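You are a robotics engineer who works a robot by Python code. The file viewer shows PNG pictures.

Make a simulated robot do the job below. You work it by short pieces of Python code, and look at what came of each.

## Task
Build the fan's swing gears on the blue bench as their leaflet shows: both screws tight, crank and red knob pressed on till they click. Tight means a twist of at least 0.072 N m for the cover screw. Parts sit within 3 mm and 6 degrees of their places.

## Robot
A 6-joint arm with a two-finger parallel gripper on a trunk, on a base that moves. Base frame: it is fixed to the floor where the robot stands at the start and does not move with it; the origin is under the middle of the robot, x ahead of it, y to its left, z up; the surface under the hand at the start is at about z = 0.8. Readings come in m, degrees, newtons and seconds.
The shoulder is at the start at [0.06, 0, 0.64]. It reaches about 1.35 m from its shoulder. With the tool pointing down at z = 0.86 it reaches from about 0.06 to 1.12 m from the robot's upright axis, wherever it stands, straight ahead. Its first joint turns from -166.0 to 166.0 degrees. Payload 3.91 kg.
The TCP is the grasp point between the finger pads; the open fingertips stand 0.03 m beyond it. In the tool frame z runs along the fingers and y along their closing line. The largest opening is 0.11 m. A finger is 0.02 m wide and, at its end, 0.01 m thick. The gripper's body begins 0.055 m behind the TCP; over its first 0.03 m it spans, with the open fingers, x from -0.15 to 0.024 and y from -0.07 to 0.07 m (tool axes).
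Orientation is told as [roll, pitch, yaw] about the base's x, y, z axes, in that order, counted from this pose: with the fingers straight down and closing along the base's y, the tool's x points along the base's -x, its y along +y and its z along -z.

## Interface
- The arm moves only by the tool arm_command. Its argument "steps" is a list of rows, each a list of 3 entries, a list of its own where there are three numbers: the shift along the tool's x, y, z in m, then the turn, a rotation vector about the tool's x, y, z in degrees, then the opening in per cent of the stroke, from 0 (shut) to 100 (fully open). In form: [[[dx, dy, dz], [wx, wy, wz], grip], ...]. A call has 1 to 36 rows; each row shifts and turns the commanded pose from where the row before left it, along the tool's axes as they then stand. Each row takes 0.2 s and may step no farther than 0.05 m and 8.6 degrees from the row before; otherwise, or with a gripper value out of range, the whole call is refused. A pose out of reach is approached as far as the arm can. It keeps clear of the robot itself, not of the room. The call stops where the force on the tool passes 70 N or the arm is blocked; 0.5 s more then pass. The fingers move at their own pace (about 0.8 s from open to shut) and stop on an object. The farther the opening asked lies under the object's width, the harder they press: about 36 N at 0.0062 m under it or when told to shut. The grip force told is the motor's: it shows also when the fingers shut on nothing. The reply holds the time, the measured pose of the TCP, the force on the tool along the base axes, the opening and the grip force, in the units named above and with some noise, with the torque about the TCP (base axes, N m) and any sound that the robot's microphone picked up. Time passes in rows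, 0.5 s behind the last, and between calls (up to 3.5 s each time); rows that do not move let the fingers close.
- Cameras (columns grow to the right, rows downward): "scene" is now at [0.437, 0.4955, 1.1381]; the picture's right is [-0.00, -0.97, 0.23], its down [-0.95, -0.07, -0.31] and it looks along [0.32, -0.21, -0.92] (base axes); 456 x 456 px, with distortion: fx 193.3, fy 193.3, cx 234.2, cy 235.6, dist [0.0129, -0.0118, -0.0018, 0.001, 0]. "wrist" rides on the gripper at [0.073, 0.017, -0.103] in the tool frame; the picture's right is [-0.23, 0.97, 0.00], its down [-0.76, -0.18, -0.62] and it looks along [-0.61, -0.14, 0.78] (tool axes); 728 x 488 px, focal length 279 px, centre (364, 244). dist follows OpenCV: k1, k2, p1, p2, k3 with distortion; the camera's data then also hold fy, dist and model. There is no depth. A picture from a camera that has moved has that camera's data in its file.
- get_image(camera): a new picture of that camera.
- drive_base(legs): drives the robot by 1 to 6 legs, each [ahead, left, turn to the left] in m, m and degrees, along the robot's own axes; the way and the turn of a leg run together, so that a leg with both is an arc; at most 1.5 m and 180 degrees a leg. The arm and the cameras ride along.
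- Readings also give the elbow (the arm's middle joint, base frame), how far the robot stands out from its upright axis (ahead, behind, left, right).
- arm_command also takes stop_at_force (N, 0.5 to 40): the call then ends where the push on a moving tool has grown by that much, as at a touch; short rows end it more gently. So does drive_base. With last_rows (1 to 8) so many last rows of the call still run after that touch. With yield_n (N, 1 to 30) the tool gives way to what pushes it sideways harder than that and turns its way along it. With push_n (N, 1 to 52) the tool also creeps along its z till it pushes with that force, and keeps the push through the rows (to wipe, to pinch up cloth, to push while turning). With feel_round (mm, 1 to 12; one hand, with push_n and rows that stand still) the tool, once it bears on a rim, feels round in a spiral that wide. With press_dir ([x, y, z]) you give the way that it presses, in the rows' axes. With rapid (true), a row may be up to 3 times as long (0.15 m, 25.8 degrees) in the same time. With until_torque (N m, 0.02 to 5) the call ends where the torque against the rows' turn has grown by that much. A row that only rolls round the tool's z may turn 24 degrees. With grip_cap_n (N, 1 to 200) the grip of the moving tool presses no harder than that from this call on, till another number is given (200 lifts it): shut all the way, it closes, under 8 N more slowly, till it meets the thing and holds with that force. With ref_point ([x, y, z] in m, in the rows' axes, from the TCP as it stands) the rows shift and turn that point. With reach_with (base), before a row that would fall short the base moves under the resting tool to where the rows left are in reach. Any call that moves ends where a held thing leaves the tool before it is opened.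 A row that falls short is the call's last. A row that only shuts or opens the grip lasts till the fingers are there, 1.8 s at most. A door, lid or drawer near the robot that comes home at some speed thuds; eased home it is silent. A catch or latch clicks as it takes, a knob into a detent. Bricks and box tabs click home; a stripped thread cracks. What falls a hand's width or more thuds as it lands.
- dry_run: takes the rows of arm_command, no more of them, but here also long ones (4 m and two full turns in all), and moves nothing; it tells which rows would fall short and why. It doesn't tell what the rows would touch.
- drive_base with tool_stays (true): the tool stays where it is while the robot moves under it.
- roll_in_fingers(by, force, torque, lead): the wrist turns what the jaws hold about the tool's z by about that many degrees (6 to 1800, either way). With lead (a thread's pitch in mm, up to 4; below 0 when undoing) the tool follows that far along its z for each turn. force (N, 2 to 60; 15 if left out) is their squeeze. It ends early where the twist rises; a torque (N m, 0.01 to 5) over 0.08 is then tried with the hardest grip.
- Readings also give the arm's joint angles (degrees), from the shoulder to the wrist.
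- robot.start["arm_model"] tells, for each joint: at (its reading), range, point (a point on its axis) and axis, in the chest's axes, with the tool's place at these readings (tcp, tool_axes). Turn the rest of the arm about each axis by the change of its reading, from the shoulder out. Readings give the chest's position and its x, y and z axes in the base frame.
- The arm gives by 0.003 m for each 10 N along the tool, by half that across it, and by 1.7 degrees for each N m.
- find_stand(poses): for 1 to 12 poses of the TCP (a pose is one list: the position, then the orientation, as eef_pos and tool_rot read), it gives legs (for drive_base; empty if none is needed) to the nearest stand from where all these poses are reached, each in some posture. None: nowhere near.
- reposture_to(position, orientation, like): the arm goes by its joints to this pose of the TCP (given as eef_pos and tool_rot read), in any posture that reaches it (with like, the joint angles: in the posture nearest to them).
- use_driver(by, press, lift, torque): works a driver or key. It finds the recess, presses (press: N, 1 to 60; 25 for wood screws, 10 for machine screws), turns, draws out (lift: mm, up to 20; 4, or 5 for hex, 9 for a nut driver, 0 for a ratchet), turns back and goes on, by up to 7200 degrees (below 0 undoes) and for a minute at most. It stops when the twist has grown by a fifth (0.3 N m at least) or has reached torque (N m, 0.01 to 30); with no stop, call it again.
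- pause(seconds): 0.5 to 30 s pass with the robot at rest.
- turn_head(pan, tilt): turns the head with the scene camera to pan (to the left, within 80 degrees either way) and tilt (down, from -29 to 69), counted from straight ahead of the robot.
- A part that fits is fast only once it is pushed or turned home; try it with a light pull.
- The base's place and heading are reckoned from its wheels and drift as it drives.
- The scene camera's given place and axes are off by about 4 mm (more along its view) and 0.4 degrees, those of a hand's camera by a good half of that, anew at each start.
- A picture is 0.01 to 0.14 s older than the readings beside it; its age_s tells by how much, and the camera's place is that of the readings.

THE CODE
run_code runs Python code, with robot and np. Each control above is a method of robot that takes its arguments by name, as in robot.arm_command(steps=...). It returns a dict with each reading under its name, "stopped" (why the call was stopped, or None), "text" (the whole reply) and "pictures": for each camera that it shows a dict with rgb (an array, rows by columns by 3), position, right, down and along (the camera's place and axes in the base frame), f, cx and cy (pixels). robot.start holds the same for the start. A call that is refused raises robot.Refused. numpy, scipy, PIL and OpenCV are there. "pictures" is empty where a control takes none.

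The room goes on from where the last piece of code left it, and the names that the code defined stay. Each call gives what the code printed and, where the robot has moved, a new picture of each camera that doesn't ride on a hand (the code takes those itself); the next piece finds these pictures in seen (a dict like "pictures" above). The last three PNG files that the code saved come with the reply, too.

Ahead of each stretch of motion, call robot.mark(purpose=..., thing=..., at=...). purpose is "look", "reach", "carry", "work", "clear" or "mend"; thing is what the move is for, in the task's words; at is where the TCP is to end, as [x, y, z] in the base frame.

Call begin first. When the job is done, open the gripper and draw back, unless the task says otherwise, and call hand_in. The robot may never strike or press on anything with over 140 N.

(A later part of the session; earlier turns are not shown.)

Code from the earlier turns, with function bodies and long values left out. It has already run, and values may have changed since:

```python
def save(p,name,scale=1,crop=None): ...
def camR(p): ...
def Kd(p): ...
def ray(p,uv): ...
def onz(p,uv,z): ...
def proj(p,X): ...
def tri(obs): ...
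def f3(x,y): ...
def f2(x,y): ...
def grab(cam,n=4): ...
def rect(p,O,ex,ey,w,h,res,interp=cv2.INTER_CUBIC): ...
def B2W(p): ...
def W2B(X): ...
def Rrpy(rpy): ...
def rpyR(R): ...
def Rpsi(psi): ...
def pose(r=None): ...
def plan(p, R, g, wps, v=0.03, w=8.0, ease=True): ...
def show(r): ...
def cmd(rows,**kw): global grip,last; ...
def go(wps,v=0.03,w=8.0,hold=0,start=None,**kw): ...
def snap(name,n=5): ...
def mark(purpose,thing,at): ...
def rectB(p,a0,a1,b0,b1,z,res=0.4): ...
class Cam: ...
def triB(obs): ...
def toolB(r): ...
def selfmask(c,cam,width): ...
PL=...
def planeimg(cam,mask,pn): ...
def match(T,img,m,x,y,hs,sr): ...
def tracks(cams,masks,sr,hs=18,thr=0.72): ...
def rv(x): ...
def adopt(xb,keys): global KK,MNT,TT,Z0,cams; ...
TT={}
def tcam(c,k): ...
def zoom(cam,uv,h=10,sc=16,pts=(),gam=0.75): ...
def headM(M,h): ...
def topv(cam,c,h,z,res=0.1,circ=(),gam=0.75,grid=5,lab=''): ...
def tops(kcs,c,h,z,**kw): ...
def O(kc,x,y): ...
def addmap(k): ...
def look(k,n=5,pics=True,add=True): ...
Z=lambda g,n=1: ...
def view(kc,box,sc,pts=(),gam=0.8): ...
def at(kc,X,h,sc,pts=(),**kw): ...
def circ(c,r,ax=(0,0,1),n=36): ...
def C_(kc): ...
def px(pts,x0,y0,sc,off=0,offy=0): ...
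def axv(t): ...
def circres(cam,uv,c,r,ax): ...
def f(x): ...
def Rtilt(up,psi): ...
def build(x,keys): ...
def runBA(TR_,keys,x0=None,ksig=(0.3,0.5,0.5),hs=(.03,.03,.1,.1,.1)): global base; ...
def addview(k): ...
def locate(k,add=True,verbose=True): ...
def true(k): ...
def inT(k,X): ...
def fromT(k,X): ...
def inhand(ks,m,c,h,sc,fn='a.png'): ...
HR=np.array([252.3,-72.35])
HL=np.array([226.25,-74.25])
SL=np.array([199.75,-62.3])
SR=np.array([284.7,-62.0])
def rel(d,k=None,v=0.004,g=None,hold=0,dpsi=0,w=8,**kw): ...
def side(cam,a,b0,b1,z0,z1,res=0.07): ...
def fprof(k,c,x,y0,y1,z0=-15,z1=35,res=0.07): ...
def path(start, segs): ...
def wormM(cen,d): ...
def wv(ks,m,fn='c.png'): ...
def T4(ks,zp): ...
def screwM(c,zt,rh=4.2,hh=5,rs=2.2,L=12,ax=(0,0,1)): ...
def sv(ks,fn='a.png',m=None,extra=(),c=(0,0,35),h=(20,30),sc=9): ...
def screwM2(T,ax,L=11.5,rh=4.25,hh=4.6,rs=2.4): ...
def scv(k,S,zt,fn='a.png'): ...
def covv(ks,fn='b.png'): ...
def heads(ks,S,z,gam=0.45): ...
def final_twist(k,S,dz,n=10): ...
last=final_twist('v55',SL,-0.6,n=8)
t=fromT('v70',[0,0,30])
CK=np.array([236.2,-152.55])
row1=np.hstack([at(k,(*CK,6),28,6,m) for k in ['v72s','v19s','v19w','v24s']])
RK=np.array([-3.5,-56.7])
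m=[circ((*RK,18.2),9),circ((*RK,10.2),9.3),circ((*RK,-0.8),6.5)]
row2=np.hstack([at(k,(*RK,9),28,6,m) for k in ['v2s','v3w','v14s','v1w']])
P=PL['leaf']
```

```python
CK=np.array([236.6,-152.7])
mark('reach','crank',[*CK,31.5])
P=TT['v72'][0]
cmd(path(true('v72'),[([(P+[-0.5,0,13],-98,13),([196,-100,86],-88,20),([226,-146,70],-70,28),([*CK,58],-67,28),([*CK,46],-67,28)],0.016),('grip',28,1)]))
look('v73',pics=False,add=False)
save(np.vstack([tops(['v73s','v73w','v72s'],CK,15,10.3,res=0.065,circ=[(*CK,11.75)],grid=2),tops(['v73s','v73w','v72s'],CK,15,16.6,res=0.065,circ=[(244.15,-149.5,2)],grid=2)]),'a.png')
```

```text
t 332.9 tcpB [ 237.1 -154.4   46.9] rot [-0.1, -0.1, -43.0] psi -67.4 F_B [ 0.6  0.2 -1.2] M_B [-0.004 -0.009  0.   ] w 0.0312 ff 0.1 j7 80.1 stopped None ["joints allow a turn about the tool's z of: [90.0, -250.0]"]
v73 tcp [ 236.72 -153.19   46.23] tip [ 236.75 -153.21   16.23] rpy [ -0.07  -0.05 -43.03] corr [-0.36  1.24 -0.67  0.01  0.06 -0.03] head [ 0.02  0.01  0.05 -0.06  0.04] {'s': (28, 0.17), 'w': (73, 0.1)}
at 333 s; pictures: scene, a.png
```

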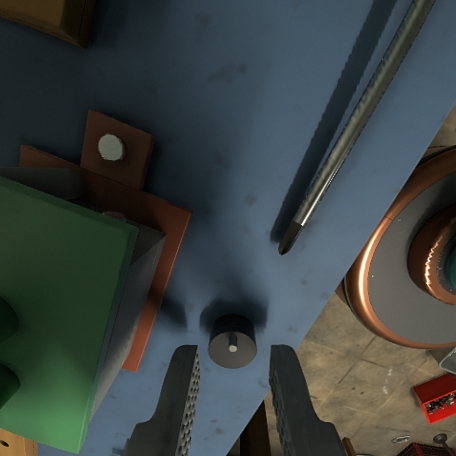

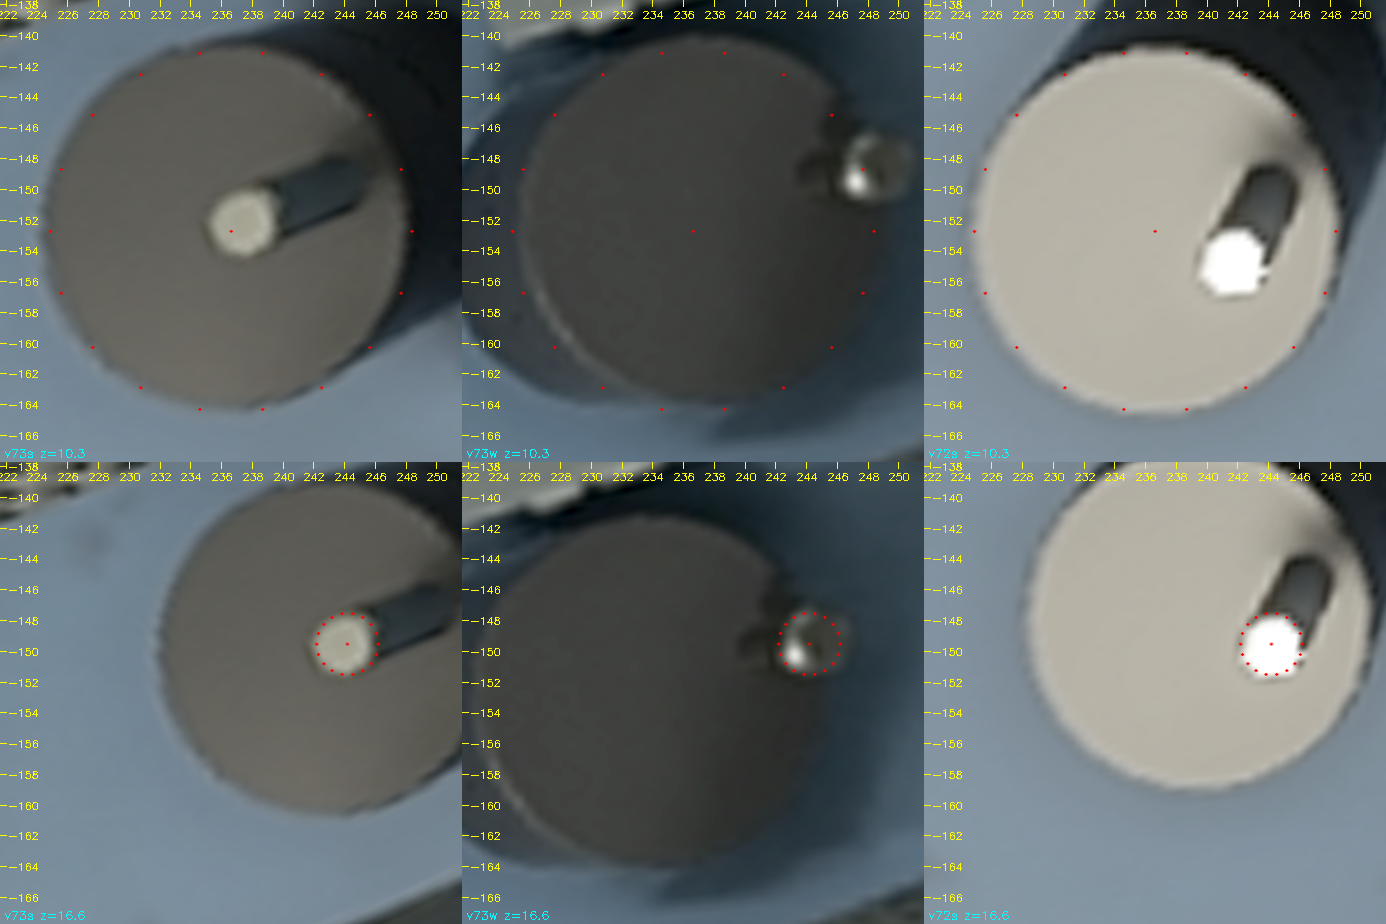

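```python
CK=np.array([236.8,-152.3])
rel([0,0.6,-13.8],'v73',v=0.004,stop_at_force=3)
look('v74',pics=False,add=False);o=inT('v74',[*CK,10.8]);print(o)
assert last['stopped'] is None
cmd(Z(0,2),grip_cap_n=200)
mark('carry','crank',[*HR,83])
P=TT['v74'][0];ps=-67.4-21.1;tg=HR+[o[0],0]
cmd(path(true('v74'),[([(P+[0,0,25],-68,0),([241,-130,88],-76,0),([250,-88,101],-87,0),([*tg,99],ps,0),([*tg,P[2]+0.8+57+3],ps,0)],0.014),('grip',0,2)]))
look('v75',pics=False,add=False)
zc=TT['v75'][0][2]-o[2]
mC=[circ(o,11.8),circ(o+[0,0,11.6],11.8),circ(inT('v74',[244.25,-149.4,16.7]),2,n=10)]
sv(['v74','v75'],m=mC,c=(0,0,26),h=(34,44),sc=5)
save(tops(['v72s','v71s','v70s','v69w','v58w'],HR,7,56.9,res=0.05,circ=[(*HR,2.7)],grid=2),'b.png')
print(fromT('v75',o+[0,0,11.6]))
```

```text
t 334.3 tcpB [ 237.1 -153.1   31.2] rot [0.0, -0.2, -43.1] psi -67.5 F_B [0.7 0.5 1.3] M_B [ 0.026  0.032 -0.01 ] w 0.0312 ff 0.2 j7 80.1 stopped None ["joints allow a turn about the tool's z of: [90.0, -250.0]"]
v74 tcp [ 236.75 -152.77   32.12] tip [ 236.79 -152.77    2.12] rpy [ -0.04  -0.07 -43.07] corr [-0.37  0.37  0.92 -0.09  0.1   0.03] head [ 0.02  0.01  0.07 -0.07  0.04] {'s': (15, 0.33), 'w': (64, 0.1)}
[-0.198   0.4284 21.3201]
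t 335.0 tcpB [ 237.2 -152.9   31.7] rot [-0.1, -0.2, -43.1] psi -67.5 F_B [-0.9  0.3  1. ] M_B [ 0.018 -0.008  0.01 ] w 0.0231 ff 36.1 j7 80.1 stopped None ['mean force: [0.33, -0.09, 0.23]', "joints allow a turn about the tool's z of: [90.0, -250.0]"]
t 337.7 tcpB [251.1 -72.   93.1] rot [0.1, 0.1, -63.8] psi -88.2 F_B [-0.6  0.2 -0.2] M_B [-0.018  0.008  0.   ] w 0.0231 ff 36.1 j7 98.0 stopped None ['mean force: [0.43, 0.16, -0.16]', "joints allow a turn about the tool's z of: [70.0, -270.0]"]
v75 tcp [251.66 -71.96  93.38] tip [251.68 -71.9   63.38] rpy [  0.11  -0.04 -63.83] corr [ 0.56 -0.    0.28  0.01 -0.14 -0.03] head [ 0.01 -0.01 -0.04 -0.01 -0.03] {'s': (118, 0.11), 'w': (89, 0.09)}
[251.8693 -71.463   60.4634]
at 338 s; pictures: scene, a.png, b.png
```

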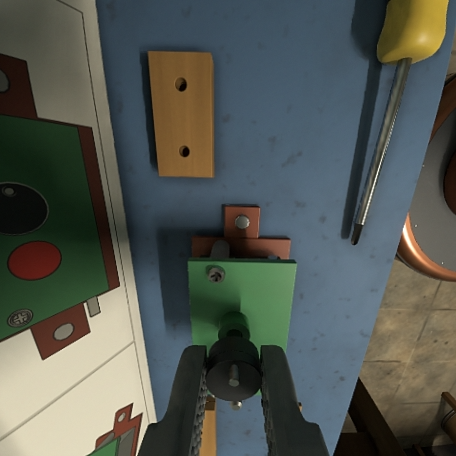

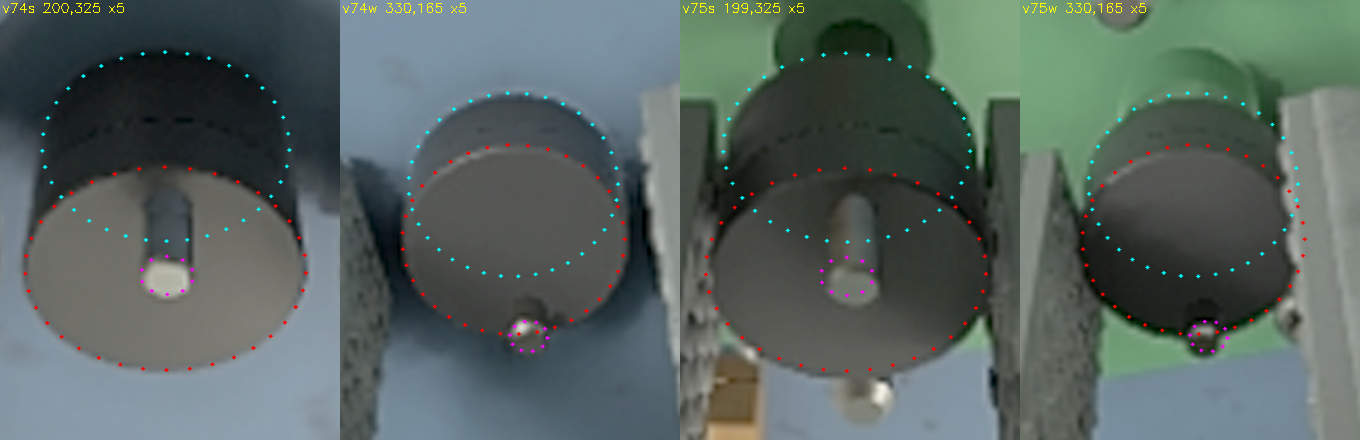

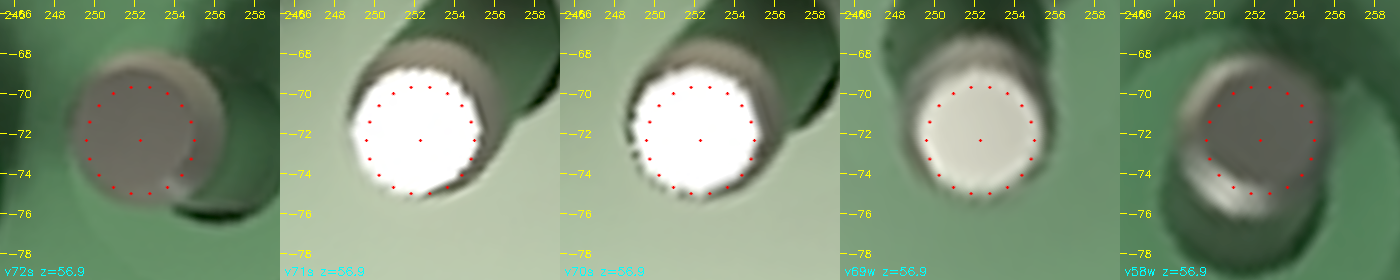

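```python
o=np.array([-0.2,0,21.1]);mC=[circ(o,11.8),circ(o+[0,0,11.6],11.8),circ(o+[-8,-0.2,-5.9],2,n=10)]
mark('work','crank',[252,-71.9,82.5])
rel([0.2,0,-12.5],'v75',v=0.002,stop_at_force=6)
look('v76',pics=False,add=False);print(fromT('v76',o+[0,0,11.6]))
sv(['v75','v76'],m=mC,c=(0,0,26),h=(34,44),sc=5)
```

```text
t 340.0 tcpB [253.  -72.9  83.2] rot [0.1, 0.0, -63.8] psi -88.2 F_B [0.9 0.1 1.4] M_B [-0.026 -0.032  0.03 ] w 0.0231 ff 36.7 j7 98.0 stopped stopped in row 7: the force on the tool changed by as much as was asked; the commanded pose now lies on the row's line, as far along as the tool got ["joints allow a turn about the tool's z of: [70.0, -270.0]", 'heard: snap', "stopped in row 7: the force on the tool changed by as much as was asked; the commanded pose now lies on the row's line, as far along as the tool got"]
v76 tcp [251.53 -72.21  82.52] tip [251.6  -72.17  52.52] rpy [  0.07  -0.14 -63.8 ] corr [-1.44  0.7  -0.68 -0.03 -0.14 -0.  ] head [ 0.01 -0.01 -0.04 -0.02 -0.07] {'s': (87, 0.09), 'w': (77, 0.08)}
[251.811  -72.1644  49.8189]
at 340 s; pictures: scene, a.png
```

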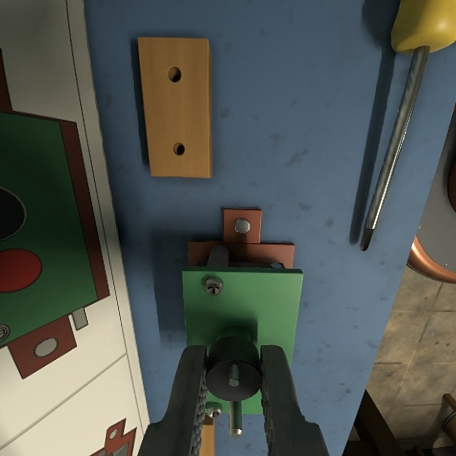

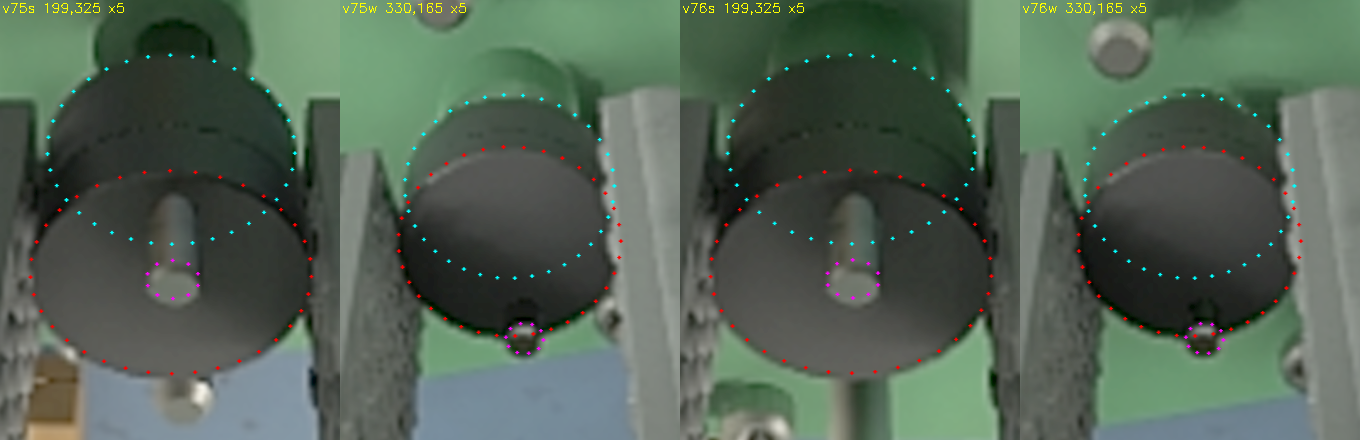

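```python
rel([0,0,5],'v76',v=0.0008,stop_at_force=4)
look('v77',pics=False,add=False);print(fromT('v77',o+[0,0,11.6]))
sv(['v76','v77'],m=mC,c=(0,0,26),h=(34,44),sc=5)
```

```text
t 342.2 tcpB [253.2 -72.7  84.7] rot [0.1, 0.0, -63.8] psi -88.2 F_B [ 0.2 -0.5 -0.9] M_B [-0.022 -0.001  0.   ] w 0.0231 ff 35.9 j7 98.0 stopped stopped in row 7: the force on the tool changed by as much as was asked; the commanded pose now lies on the row's line, as far along as the tool got ["joints allow a turn about the tool's z of: [70.0, -270.0]", "stopped in row 7: the force on the tool changed by as much as was asked; the commanded pose now lies on the row's line, as far along as the tool got"]
v77 tcp [251.71 -72.81  84.5 ] tip [251.76 -72.75  54.5 ] rpy [  0.1   -0.11 -63.81] corr [-1.48 -0.12 -0.2   0.01 -0.11 -0.01] head [ 0.   -0.01 -0.04 -0.03 -0.06] {'s': (91, 0.08), 'w': (78, 0.07)}
[251.9638 -72.741   51.7969]
at 342 s; pictures: scene, a.png
```

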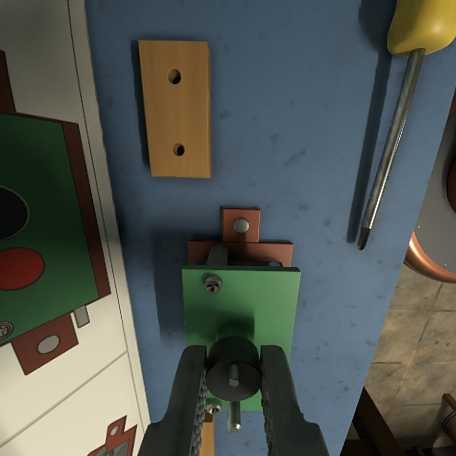

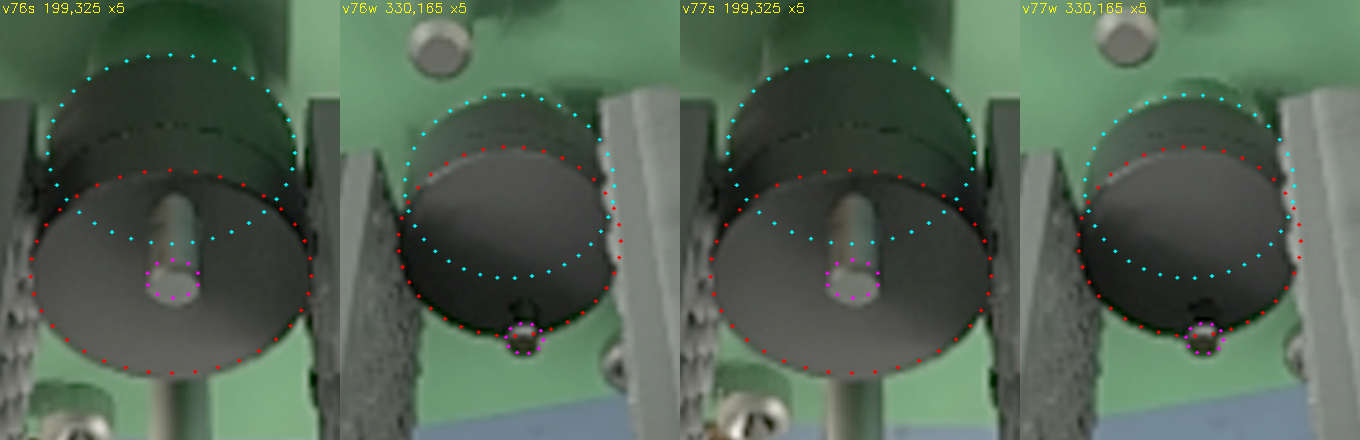

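```python
rel([0.2,0.3,-2.2],'v77',v=0.0011,stop_at_force=4)
mark('clear','crank',[252,-72.4,105])
cmd(Z(28,2))
look('v78',pics=False,add=False)
RK=np.array([-3.9,-56.7])
mark('reach','red knob',[*RK,40.5])
P=TT['v78'][0]
cmd(path(true('v78'),[([(P+[0,0,20],-89,28),([236,-72,109],-90,28),([190,-69,108],-90,27),([15,-58,76],-90,26),([*RK,66],-90,26),([*RK,55],-90,26)],0.022),('grip',26,2)]))
look('v79',pics=False,add=False)
save(np.vstack([tops(['v79s','v79w','v3w'],RK,14,19.8,res=0.06,circ=[(*RK,9.9),(*RK,8.5)],grid=2)]),'a.png')
m=[circ((*RK,19.8),8.5),circ((*RK,11.2),9.9),circ((*RK,-0.8),6.7)]
save(np.hstack([at(k,(*RK,10),36,8,m) for k in ['v79s','v79w']]),'b.png')
save(tops(['v78s','v78w'],HR,15,61.4,res=0.065,circ=[(*HR,11.8)],grid=2),'c.png')
```

```text
t 343.4 tcpB [252.2 -72.5  83.3] rot [0.1, 0.1, -63.8] psi -88.2 F_B [-0.8  0.  -0.6] M_B [0.004 0.009 0.   ] w 0.0231 ff 36.1 j7 98.0 stopped None ["joints allow a turn about the tool's z of: [70.0, -270.0]"]
t 344.1 tcpB [252.8 -72.2  82.8] rot [0.0, 0.0, -63.8] psi -88.2 F_B [0.6 0.6 0.6] M_B [ 0.009 -0.004  0.   ] w 0.031 ff 0.1 j7 97.9 stopped None ['mean force: [-0.16, 0.04, -0.2]', "joints allow a turn about the tool's z of: [70.0, -270.0]"]
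v78 tcp [252.04 -72.15  82.37] tip [252.08 -72.13  52.37] rpy [  0.04  -0.09 -63.81] corr [-0.73  0.01 -0.43  0.04 -0.09 -0.01] head [ 0.   -0.01 -0.05 -0.03 -0.06] {'s': (83, 0.08), 'w': (81, 0.07)}
t 347.6 tcpB [ -4.7 -57.4  55. ] rot [0.2, 0.1, -65.8] psi -90.2 F_B [-0.2 -0.4  0. ] M_B [-0.005  0.013  0.01 ] w 0.0277 ff 0.2 j7 119.5 stopped None ['mean force: [0.13, -0.5, -0.4]', "joints allow a turn about the tool's z of: [50.0, -290.0]"]
v79 tcp [ -3.97 -56.28  55.45] tip [ -4.02 -56.15  25.45] rpy [  0.24   0.09 -65.79] corr [ 0.75  1.1   0.45  0.04 -0.01  0.01] head [ 0.   -0.   -0.08  0.03 -0.14] {'s': (76, 0.11), 'w': (38, 0.09)}
at 348 s; pictures: scene, a.png, b.png, c.png
```

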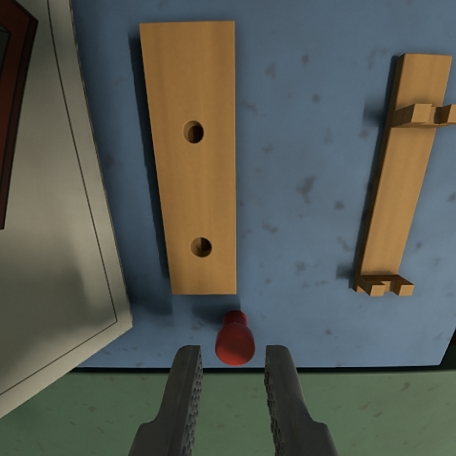

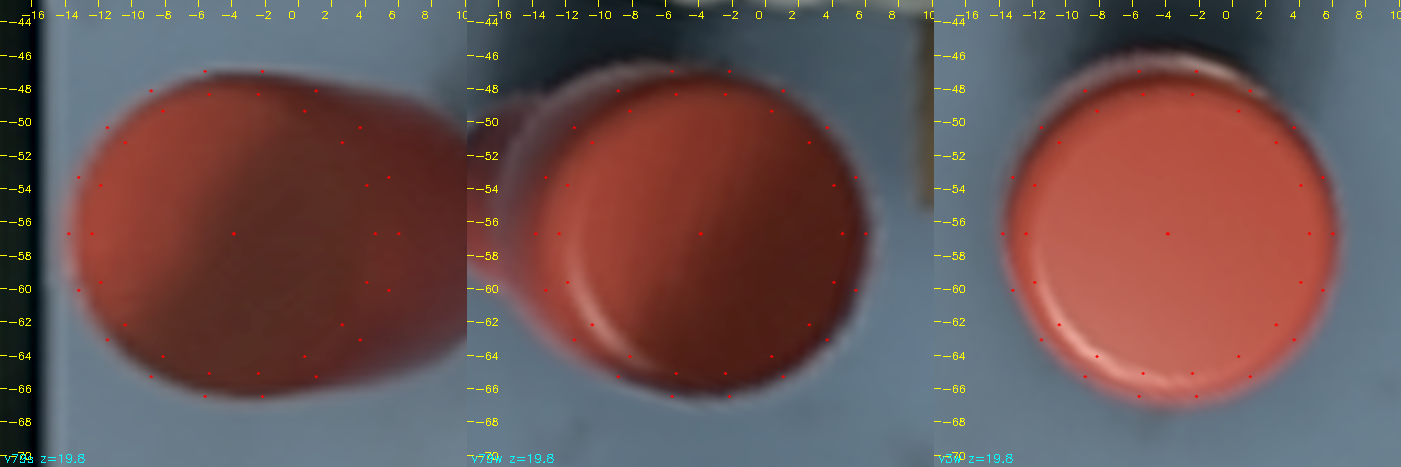

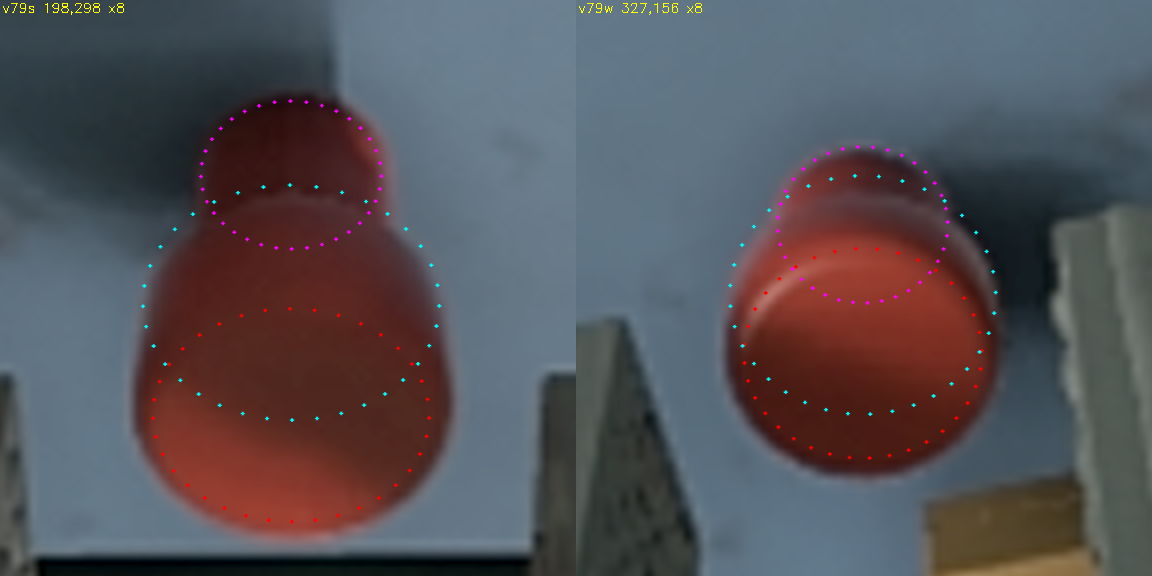

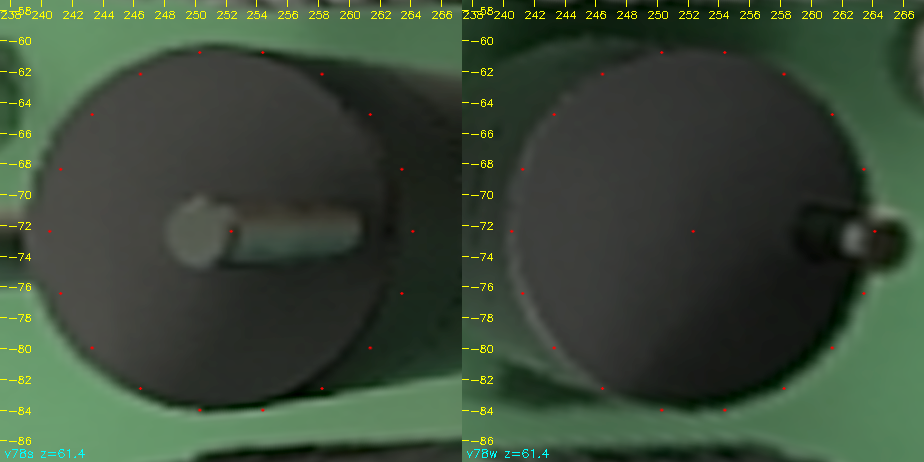

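```python
RK=np.array([-3.8,-56.75])
rel([0.1,-0.35,-14.2],'v79',v=0.004,stop_at_force=3)
look('v80',pics=False,add=False);o=inT('v80',[*RK,19.8]);print(o)
assert last['stopped'] is None and abs(o[1])<1.5
cmd(Z(0,2),grip_cap_n=28)
mark('carry','red knob',[*HL,95.5])
P=TT['v80'][0];tg=HL+[o[0],0];zh=P[2]+0.8+66+3.5
cmd(path(true('v80'),[([(P+[0,0,22],-90,0),([25,-58,88],-90,0),([195,-72,zh+7],-90,0),([*tg,zh+6],-90,0),([*tg,zh],-90,0)],0.018),('grip',0,2)]))
look('v81',pics=False,add=False)
o[1]=0
mR=[circ(o,8.5),circ(o+[0,0,8.0],9.9),circ(o+[0,0,20.6],6.9)]
sv(['v80','v81'],m=mR,c=(0,0,32),h=(34,48),sc=5,extra=[circ((*HL,65.9),1.8,n=12)])
save(tops(['v78s','v78w','v72s','v71s','v58w'],HL,7,65.9,res=0.05,circ=[(*HL,1.8)],grid=2),'b.png')
print(fromT('v81',o+[0,0,20.6]))
```

```text
t 348.9 tcpB [ -3.5 -56.4  41.7] rot [0.3, 0.1, -65.8] psi -90.2 F_B [ 0.2 -0.3 -0.4] M_B [-0.048 -0.033  0.   ] w 0.0277 ff 0.1 j7 119.5 stopped None ["joints allow a turn about the tool's z of: [50.0, -290.0]"]
v80 tcp [ -4.12 -56.62  42.42] tip [ -4.22 -56.47  12.42] rpy [  0.29   0.19 -65.79] corr [-0.62 -0.24  0.72 -0.01  0.09  0.01] head [ 0.02 -0.01 -0.12 -0.   -0.14] {'s': (65, 0.12), 'w': (34, 0.09)}
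[-0.4003 -0.2407 22.6208]
t 349.9 tcpB [ -3.6 -56.   41.5] rot [0.1, 0.1, -65.8] psi -90.2 F_B [-0.3  0.6 -0.2] M_B [ 0.01  -0.026  0.   ] w 0.0186 ff 24.7 j7 119.4 stopped None ['mean force: [0.22, 0.0, -0.05]', "joints allow a turn about the tool's z of: [50.0, -290.0]"]
t 353.6 tcpB [225.3 -75.3 112.7] rot [-0.5, 0.1, -65.8] psi -90.2 F_B [-0.9  0.2 -0.4] M_B [-0.018  0.008  0.   ] w 0.0186 ff 24.1 j7 102.0 stopped None ['mean force: [0.26, 0.47, -0.07]', "joints allow a turn about the tool's z of: [70.0, -270.0]"]
v81 tcp [226.02 -74.88 113.15] tip [225.97 -75.14  83.15] rpy [ -0.5    0.08 -65.75] corr [ 0.7   0.43  0.45 -0.   -0.02  0.05] head [ 0.   -0.01 -0.08 -0.03 -0.01] {'s': (149, 0.08), 'w': (122, 0.08)}
[226.3558 -75.2608  69.9279]
at 354 s; pictures: scene, a.png, b.png
```

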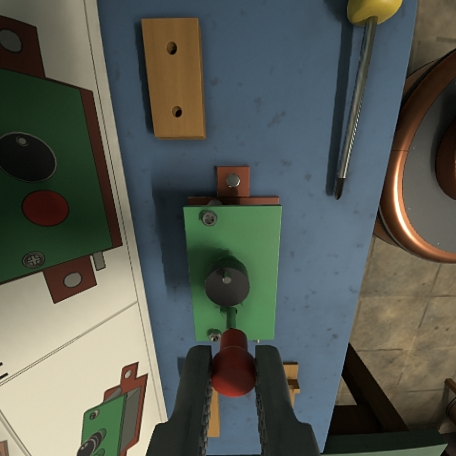

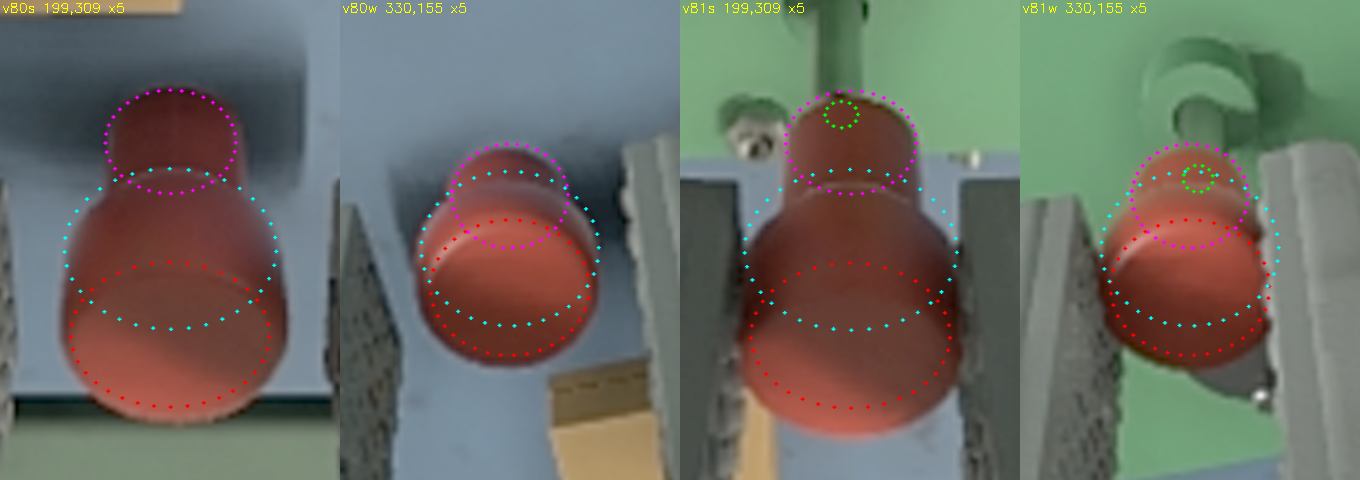

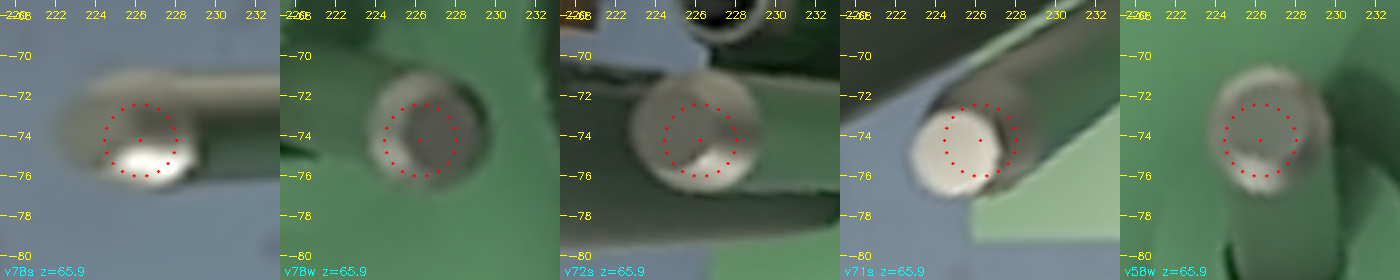

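```python
o=np.array([0.05,0,21.8]);mR=[circ(o,8.5),circ(o+[0,0,8.0],9.9),circ(o+[0,0,20.6],6.9)]
mark('work','red knob',[226.4,-73.9,96])
cmd(plan(*true('v81'),0,[(B2W([226.35,-74.05,111.2]),Rpsi(-90),0)],0.01)+Z(0,1))
look('v82',pics=False,add=False);t=fromT('v82',o+[0,0,20.6]);print(t)
e=np.array([226.4,-73.85])-t[:2];assert np.abs(e).max()<1.0
rel([e[0]*0.6,e[1]*0.6,-19],'v82',v=0.002,stop_at_force=7)
look('v83',pics=False,add=False);print(fromT('v83',o+[0,0,20.6]))
sv(['v82','v83'],m=mR,c=(0,0,32),h=(34,48),sc=5)
```

```text
t 354.4 tcpB [225.9 -73.9 110.9] rot [0.1, 0.0, -65.3] psi -89.7 F_B [ 0.1  1.2 -0.3] M_B [-0.013 -0.005  0.   ] w 0.0186 ff 24.5 j7 101.7 stopped None ["joints allow a turn about the tool's z of: [70.0, -270.0]"]
v82 tcp [226.44 -73.61 110.64] tip [226.44 -73.54  80.64] rpy [  0.13   0.   -65.36] corr [ 0.51  0.33 -0.26  0.03  0.   -0.06] head [ 0.   -0.01 -0.06 -0.02 -0.04] {'s': (153, 0.09), 'w': (123, 0.08)}
[226.3876 -73.5151  68.2432]
t 356.8 tcpB [226.7 -73.9  98.9] rot [0.0, 0.0, -65.3] psi -89.7 F_B [ 1.  -1.3  1. ] M_B [-0.044 -0.024  0.01 ] w 0.0186 ff 25.0 j7 101.8 stopped stopped in row 10: the force on the tool changed by as much as was asked; the commanded pose now lies on the row's line, as far along as the tool got ["joints allow a turn about the tool's z of: [70.0, -270.0]", 'heard: snap', "stopped in row 10: the force on the tool changed by as much as was asked; the commanded pose now lies on the row's line, as far along as the tool got"]
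v83 tcp [226.09 -73.6   99.32] tip [226.11 -73.54  69.32] rpy [  0.11  -0.04 -65.42] corr [-0.65  0.26  0.42  0.11 -0.04 -0.12] head [ 0.01 -0.01 -0.03 -0.01 -0.07] {'s': (136, 0.08), 'w': (114, 0.07)}
[226.0703 -73.5142  56.9196]
at 357 s; pictures: scene, a.png
```

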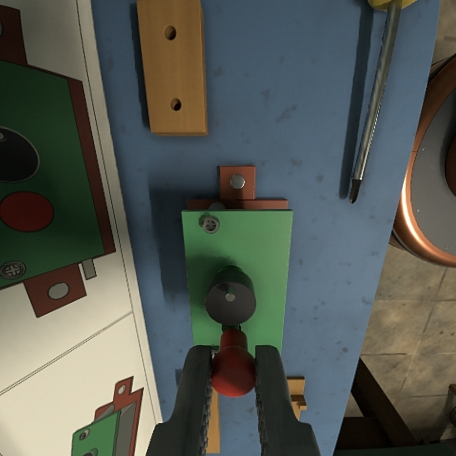

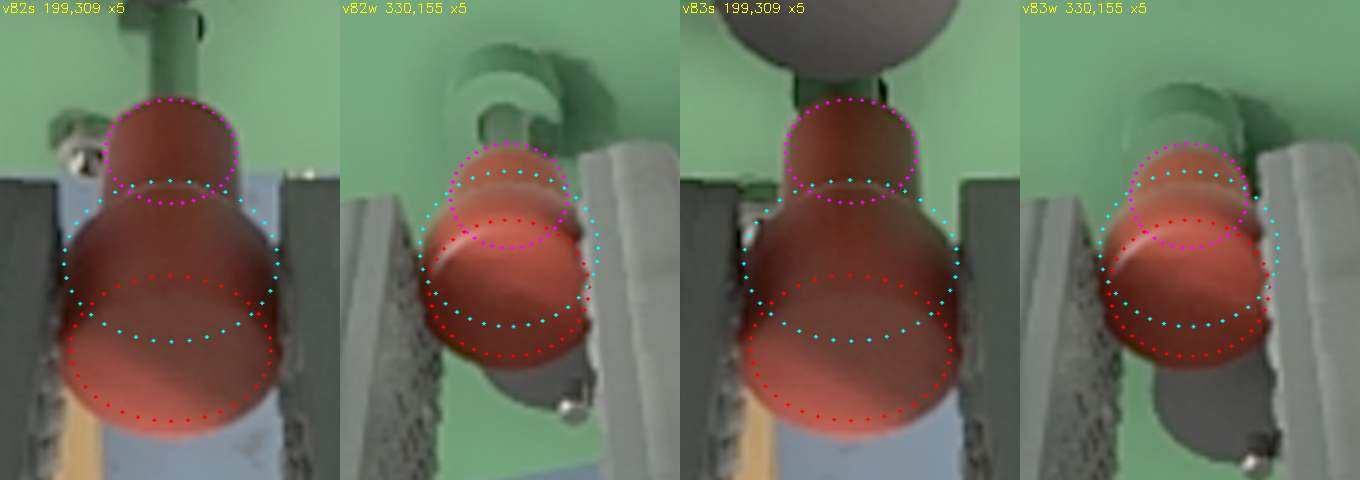

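```python
rel([0,0,6.5],'v83',v=0.0009,stop_at_force=4)
look('v84',pics=False,add=False);t=fromT('v84',o+[0,0,20.6]);print(t)
assert last['stopped'] is not None
rel([0,0,56.4-t[2]-1.0],'v84',v=0.0012,stop_at_force=4)
look('v85',pics=False,add=False);print(fromT('v85',o+[0,0,20.6]))
sv(['v84','v85'],m=mR,c=(0,0,32),h=(34,48),sc=5)
```

```text
t 359.0 tcpB [225.1 -73.1 102.6] rot [0.1, -0.1, -65.3] psi -89.7 F_B [ 0.7 -0.9 -1.5] M_B [-0.04  -0.015  0.02 ] w 0.0186 ff 24.4 j7 101.8 stopped stopped in row 8: the force on the tool changed by as much as was asked; the commanded pose now lies on the row's line, as far along as the tool got ["joints allow a turn about the tool's z of: [70.0, -270.0]", "stopped in row 8: the force on the tool changed by as much as was asked; the commanded pose now lies on the row's line, as far along as the tool got"]
v84 tcp [226.03 -73.7  102.32] tip [226.07 -73.59  72.32] rpy [  0.2   -0.06 -65.41] corr [ 0.94 -0.57 -0.28  0.1   0.04 -0.11] head [ 0.   -0.01 -0.04 -0.01 -0.06] {'s': (142, 0.08), 'w': (118, 0.08)}
[226.0283 -73.5501  59.922 ]
t 360.2 tcpB [225.6 -73.7  99.3] rot [0.1, 0.0, -65.3] psi -89.7 F_B [-0.3 -0.2 -0.2] M_B [-0.018  0.008 -0.01 ] w 0.0186 ff 24.2 j7 101.8 stopped None ["joints allow a turn about the tool's z of: [70.0, -270.0]"]
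v85 tcp [226.15 -73.65  99.54] tip [226.14 -73.56  69.54] rpy [  0.17   0.01 -65.41] corr [ 0.53  0.03  0.24  0.07  0.01 -0.11] head [ 0.01 -0.01 -0.04 -0.02 -0.05] {'s': (140, 0.09), 'w': (115, 0.08)}
[226.0898 -73.5266  57.1397]
at 360 s; pictures: scene, a.png
```

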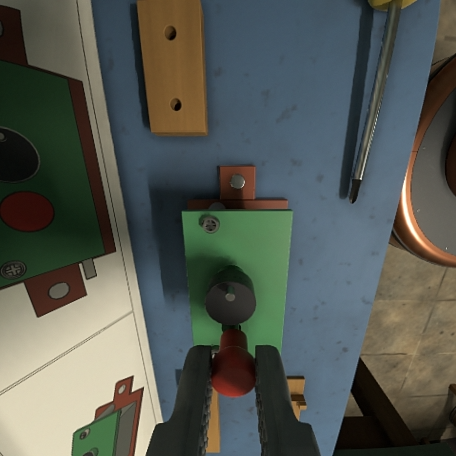

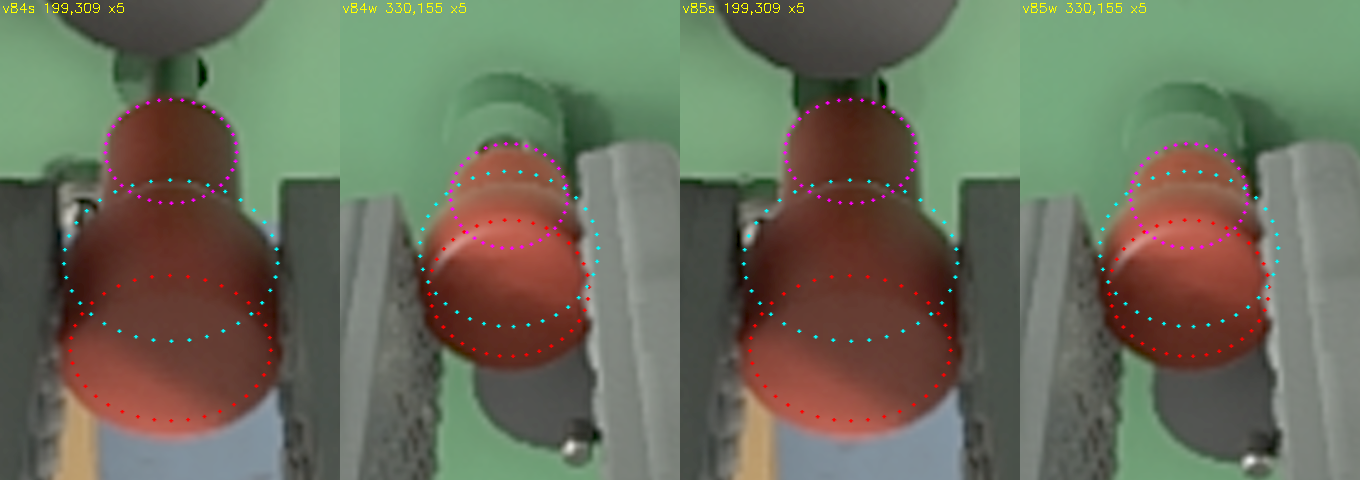

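```python
mark('clear','red knob',[205,-150,175])
P=TT['v85'][0]
cmd(path(true('v85'),[('grip',28,2),([(P+[0,0,24],-90,34),([205,-150,175],-90,100)],0.02),('grip',100,1)]))
look('v86',n=10,add=False)
m=[np.vstack([circ((*HL,77.9),9.3),circ((*HR,62),11.8),circ((HR[0]+8,HR[1],67.9),2,n=10)]),np.vstack([circ((*SL,44.2),3.6,n=14),circ((*SR,44.2),3.6,n=14),[(193.7,-47.75,40.1),(290.7,-47.4,40.1),(290.9,-103.7,40.1),(193.9,-104.05,40.1)]]),wormM((243,-93.25,28.1),(1,0.004,0))[1]]
save(np.hstack([at('v86s',(240,-76,45),(52,80),7,m),at('v86w',(240,-76,45),(52,80),7,m)]),'c.png')
```

```text
t 362.8 tcpB [ 206.3 -150.6  172.6] rot [-0.1, -0.3, -65.4] psi -89.8 F_B [-0.2  0.7  0.6] M_B [ 0.004  0.009 -0.02 ] w 0.1098 ff 0.1 j7 105.4 stopped None ["joints allow a turn about the tool's z of: [60.0, -270.0]"]
v86 tcp [ 206.54 -149.49  173.86] tip [ 206.7  -149.45  143.86] rpy [  0.07  -0.31 -65.45] corr [ 0.22  1.09  1.26  0.17 -0.01 -0.05] head [ 0.   -0.02 -0.06 -0.03 -0.02] {'s': (263, 0.09), 'w': (174, 0.08)}
at 363 s; pictures: scene, a.png, b.png, c.png
```

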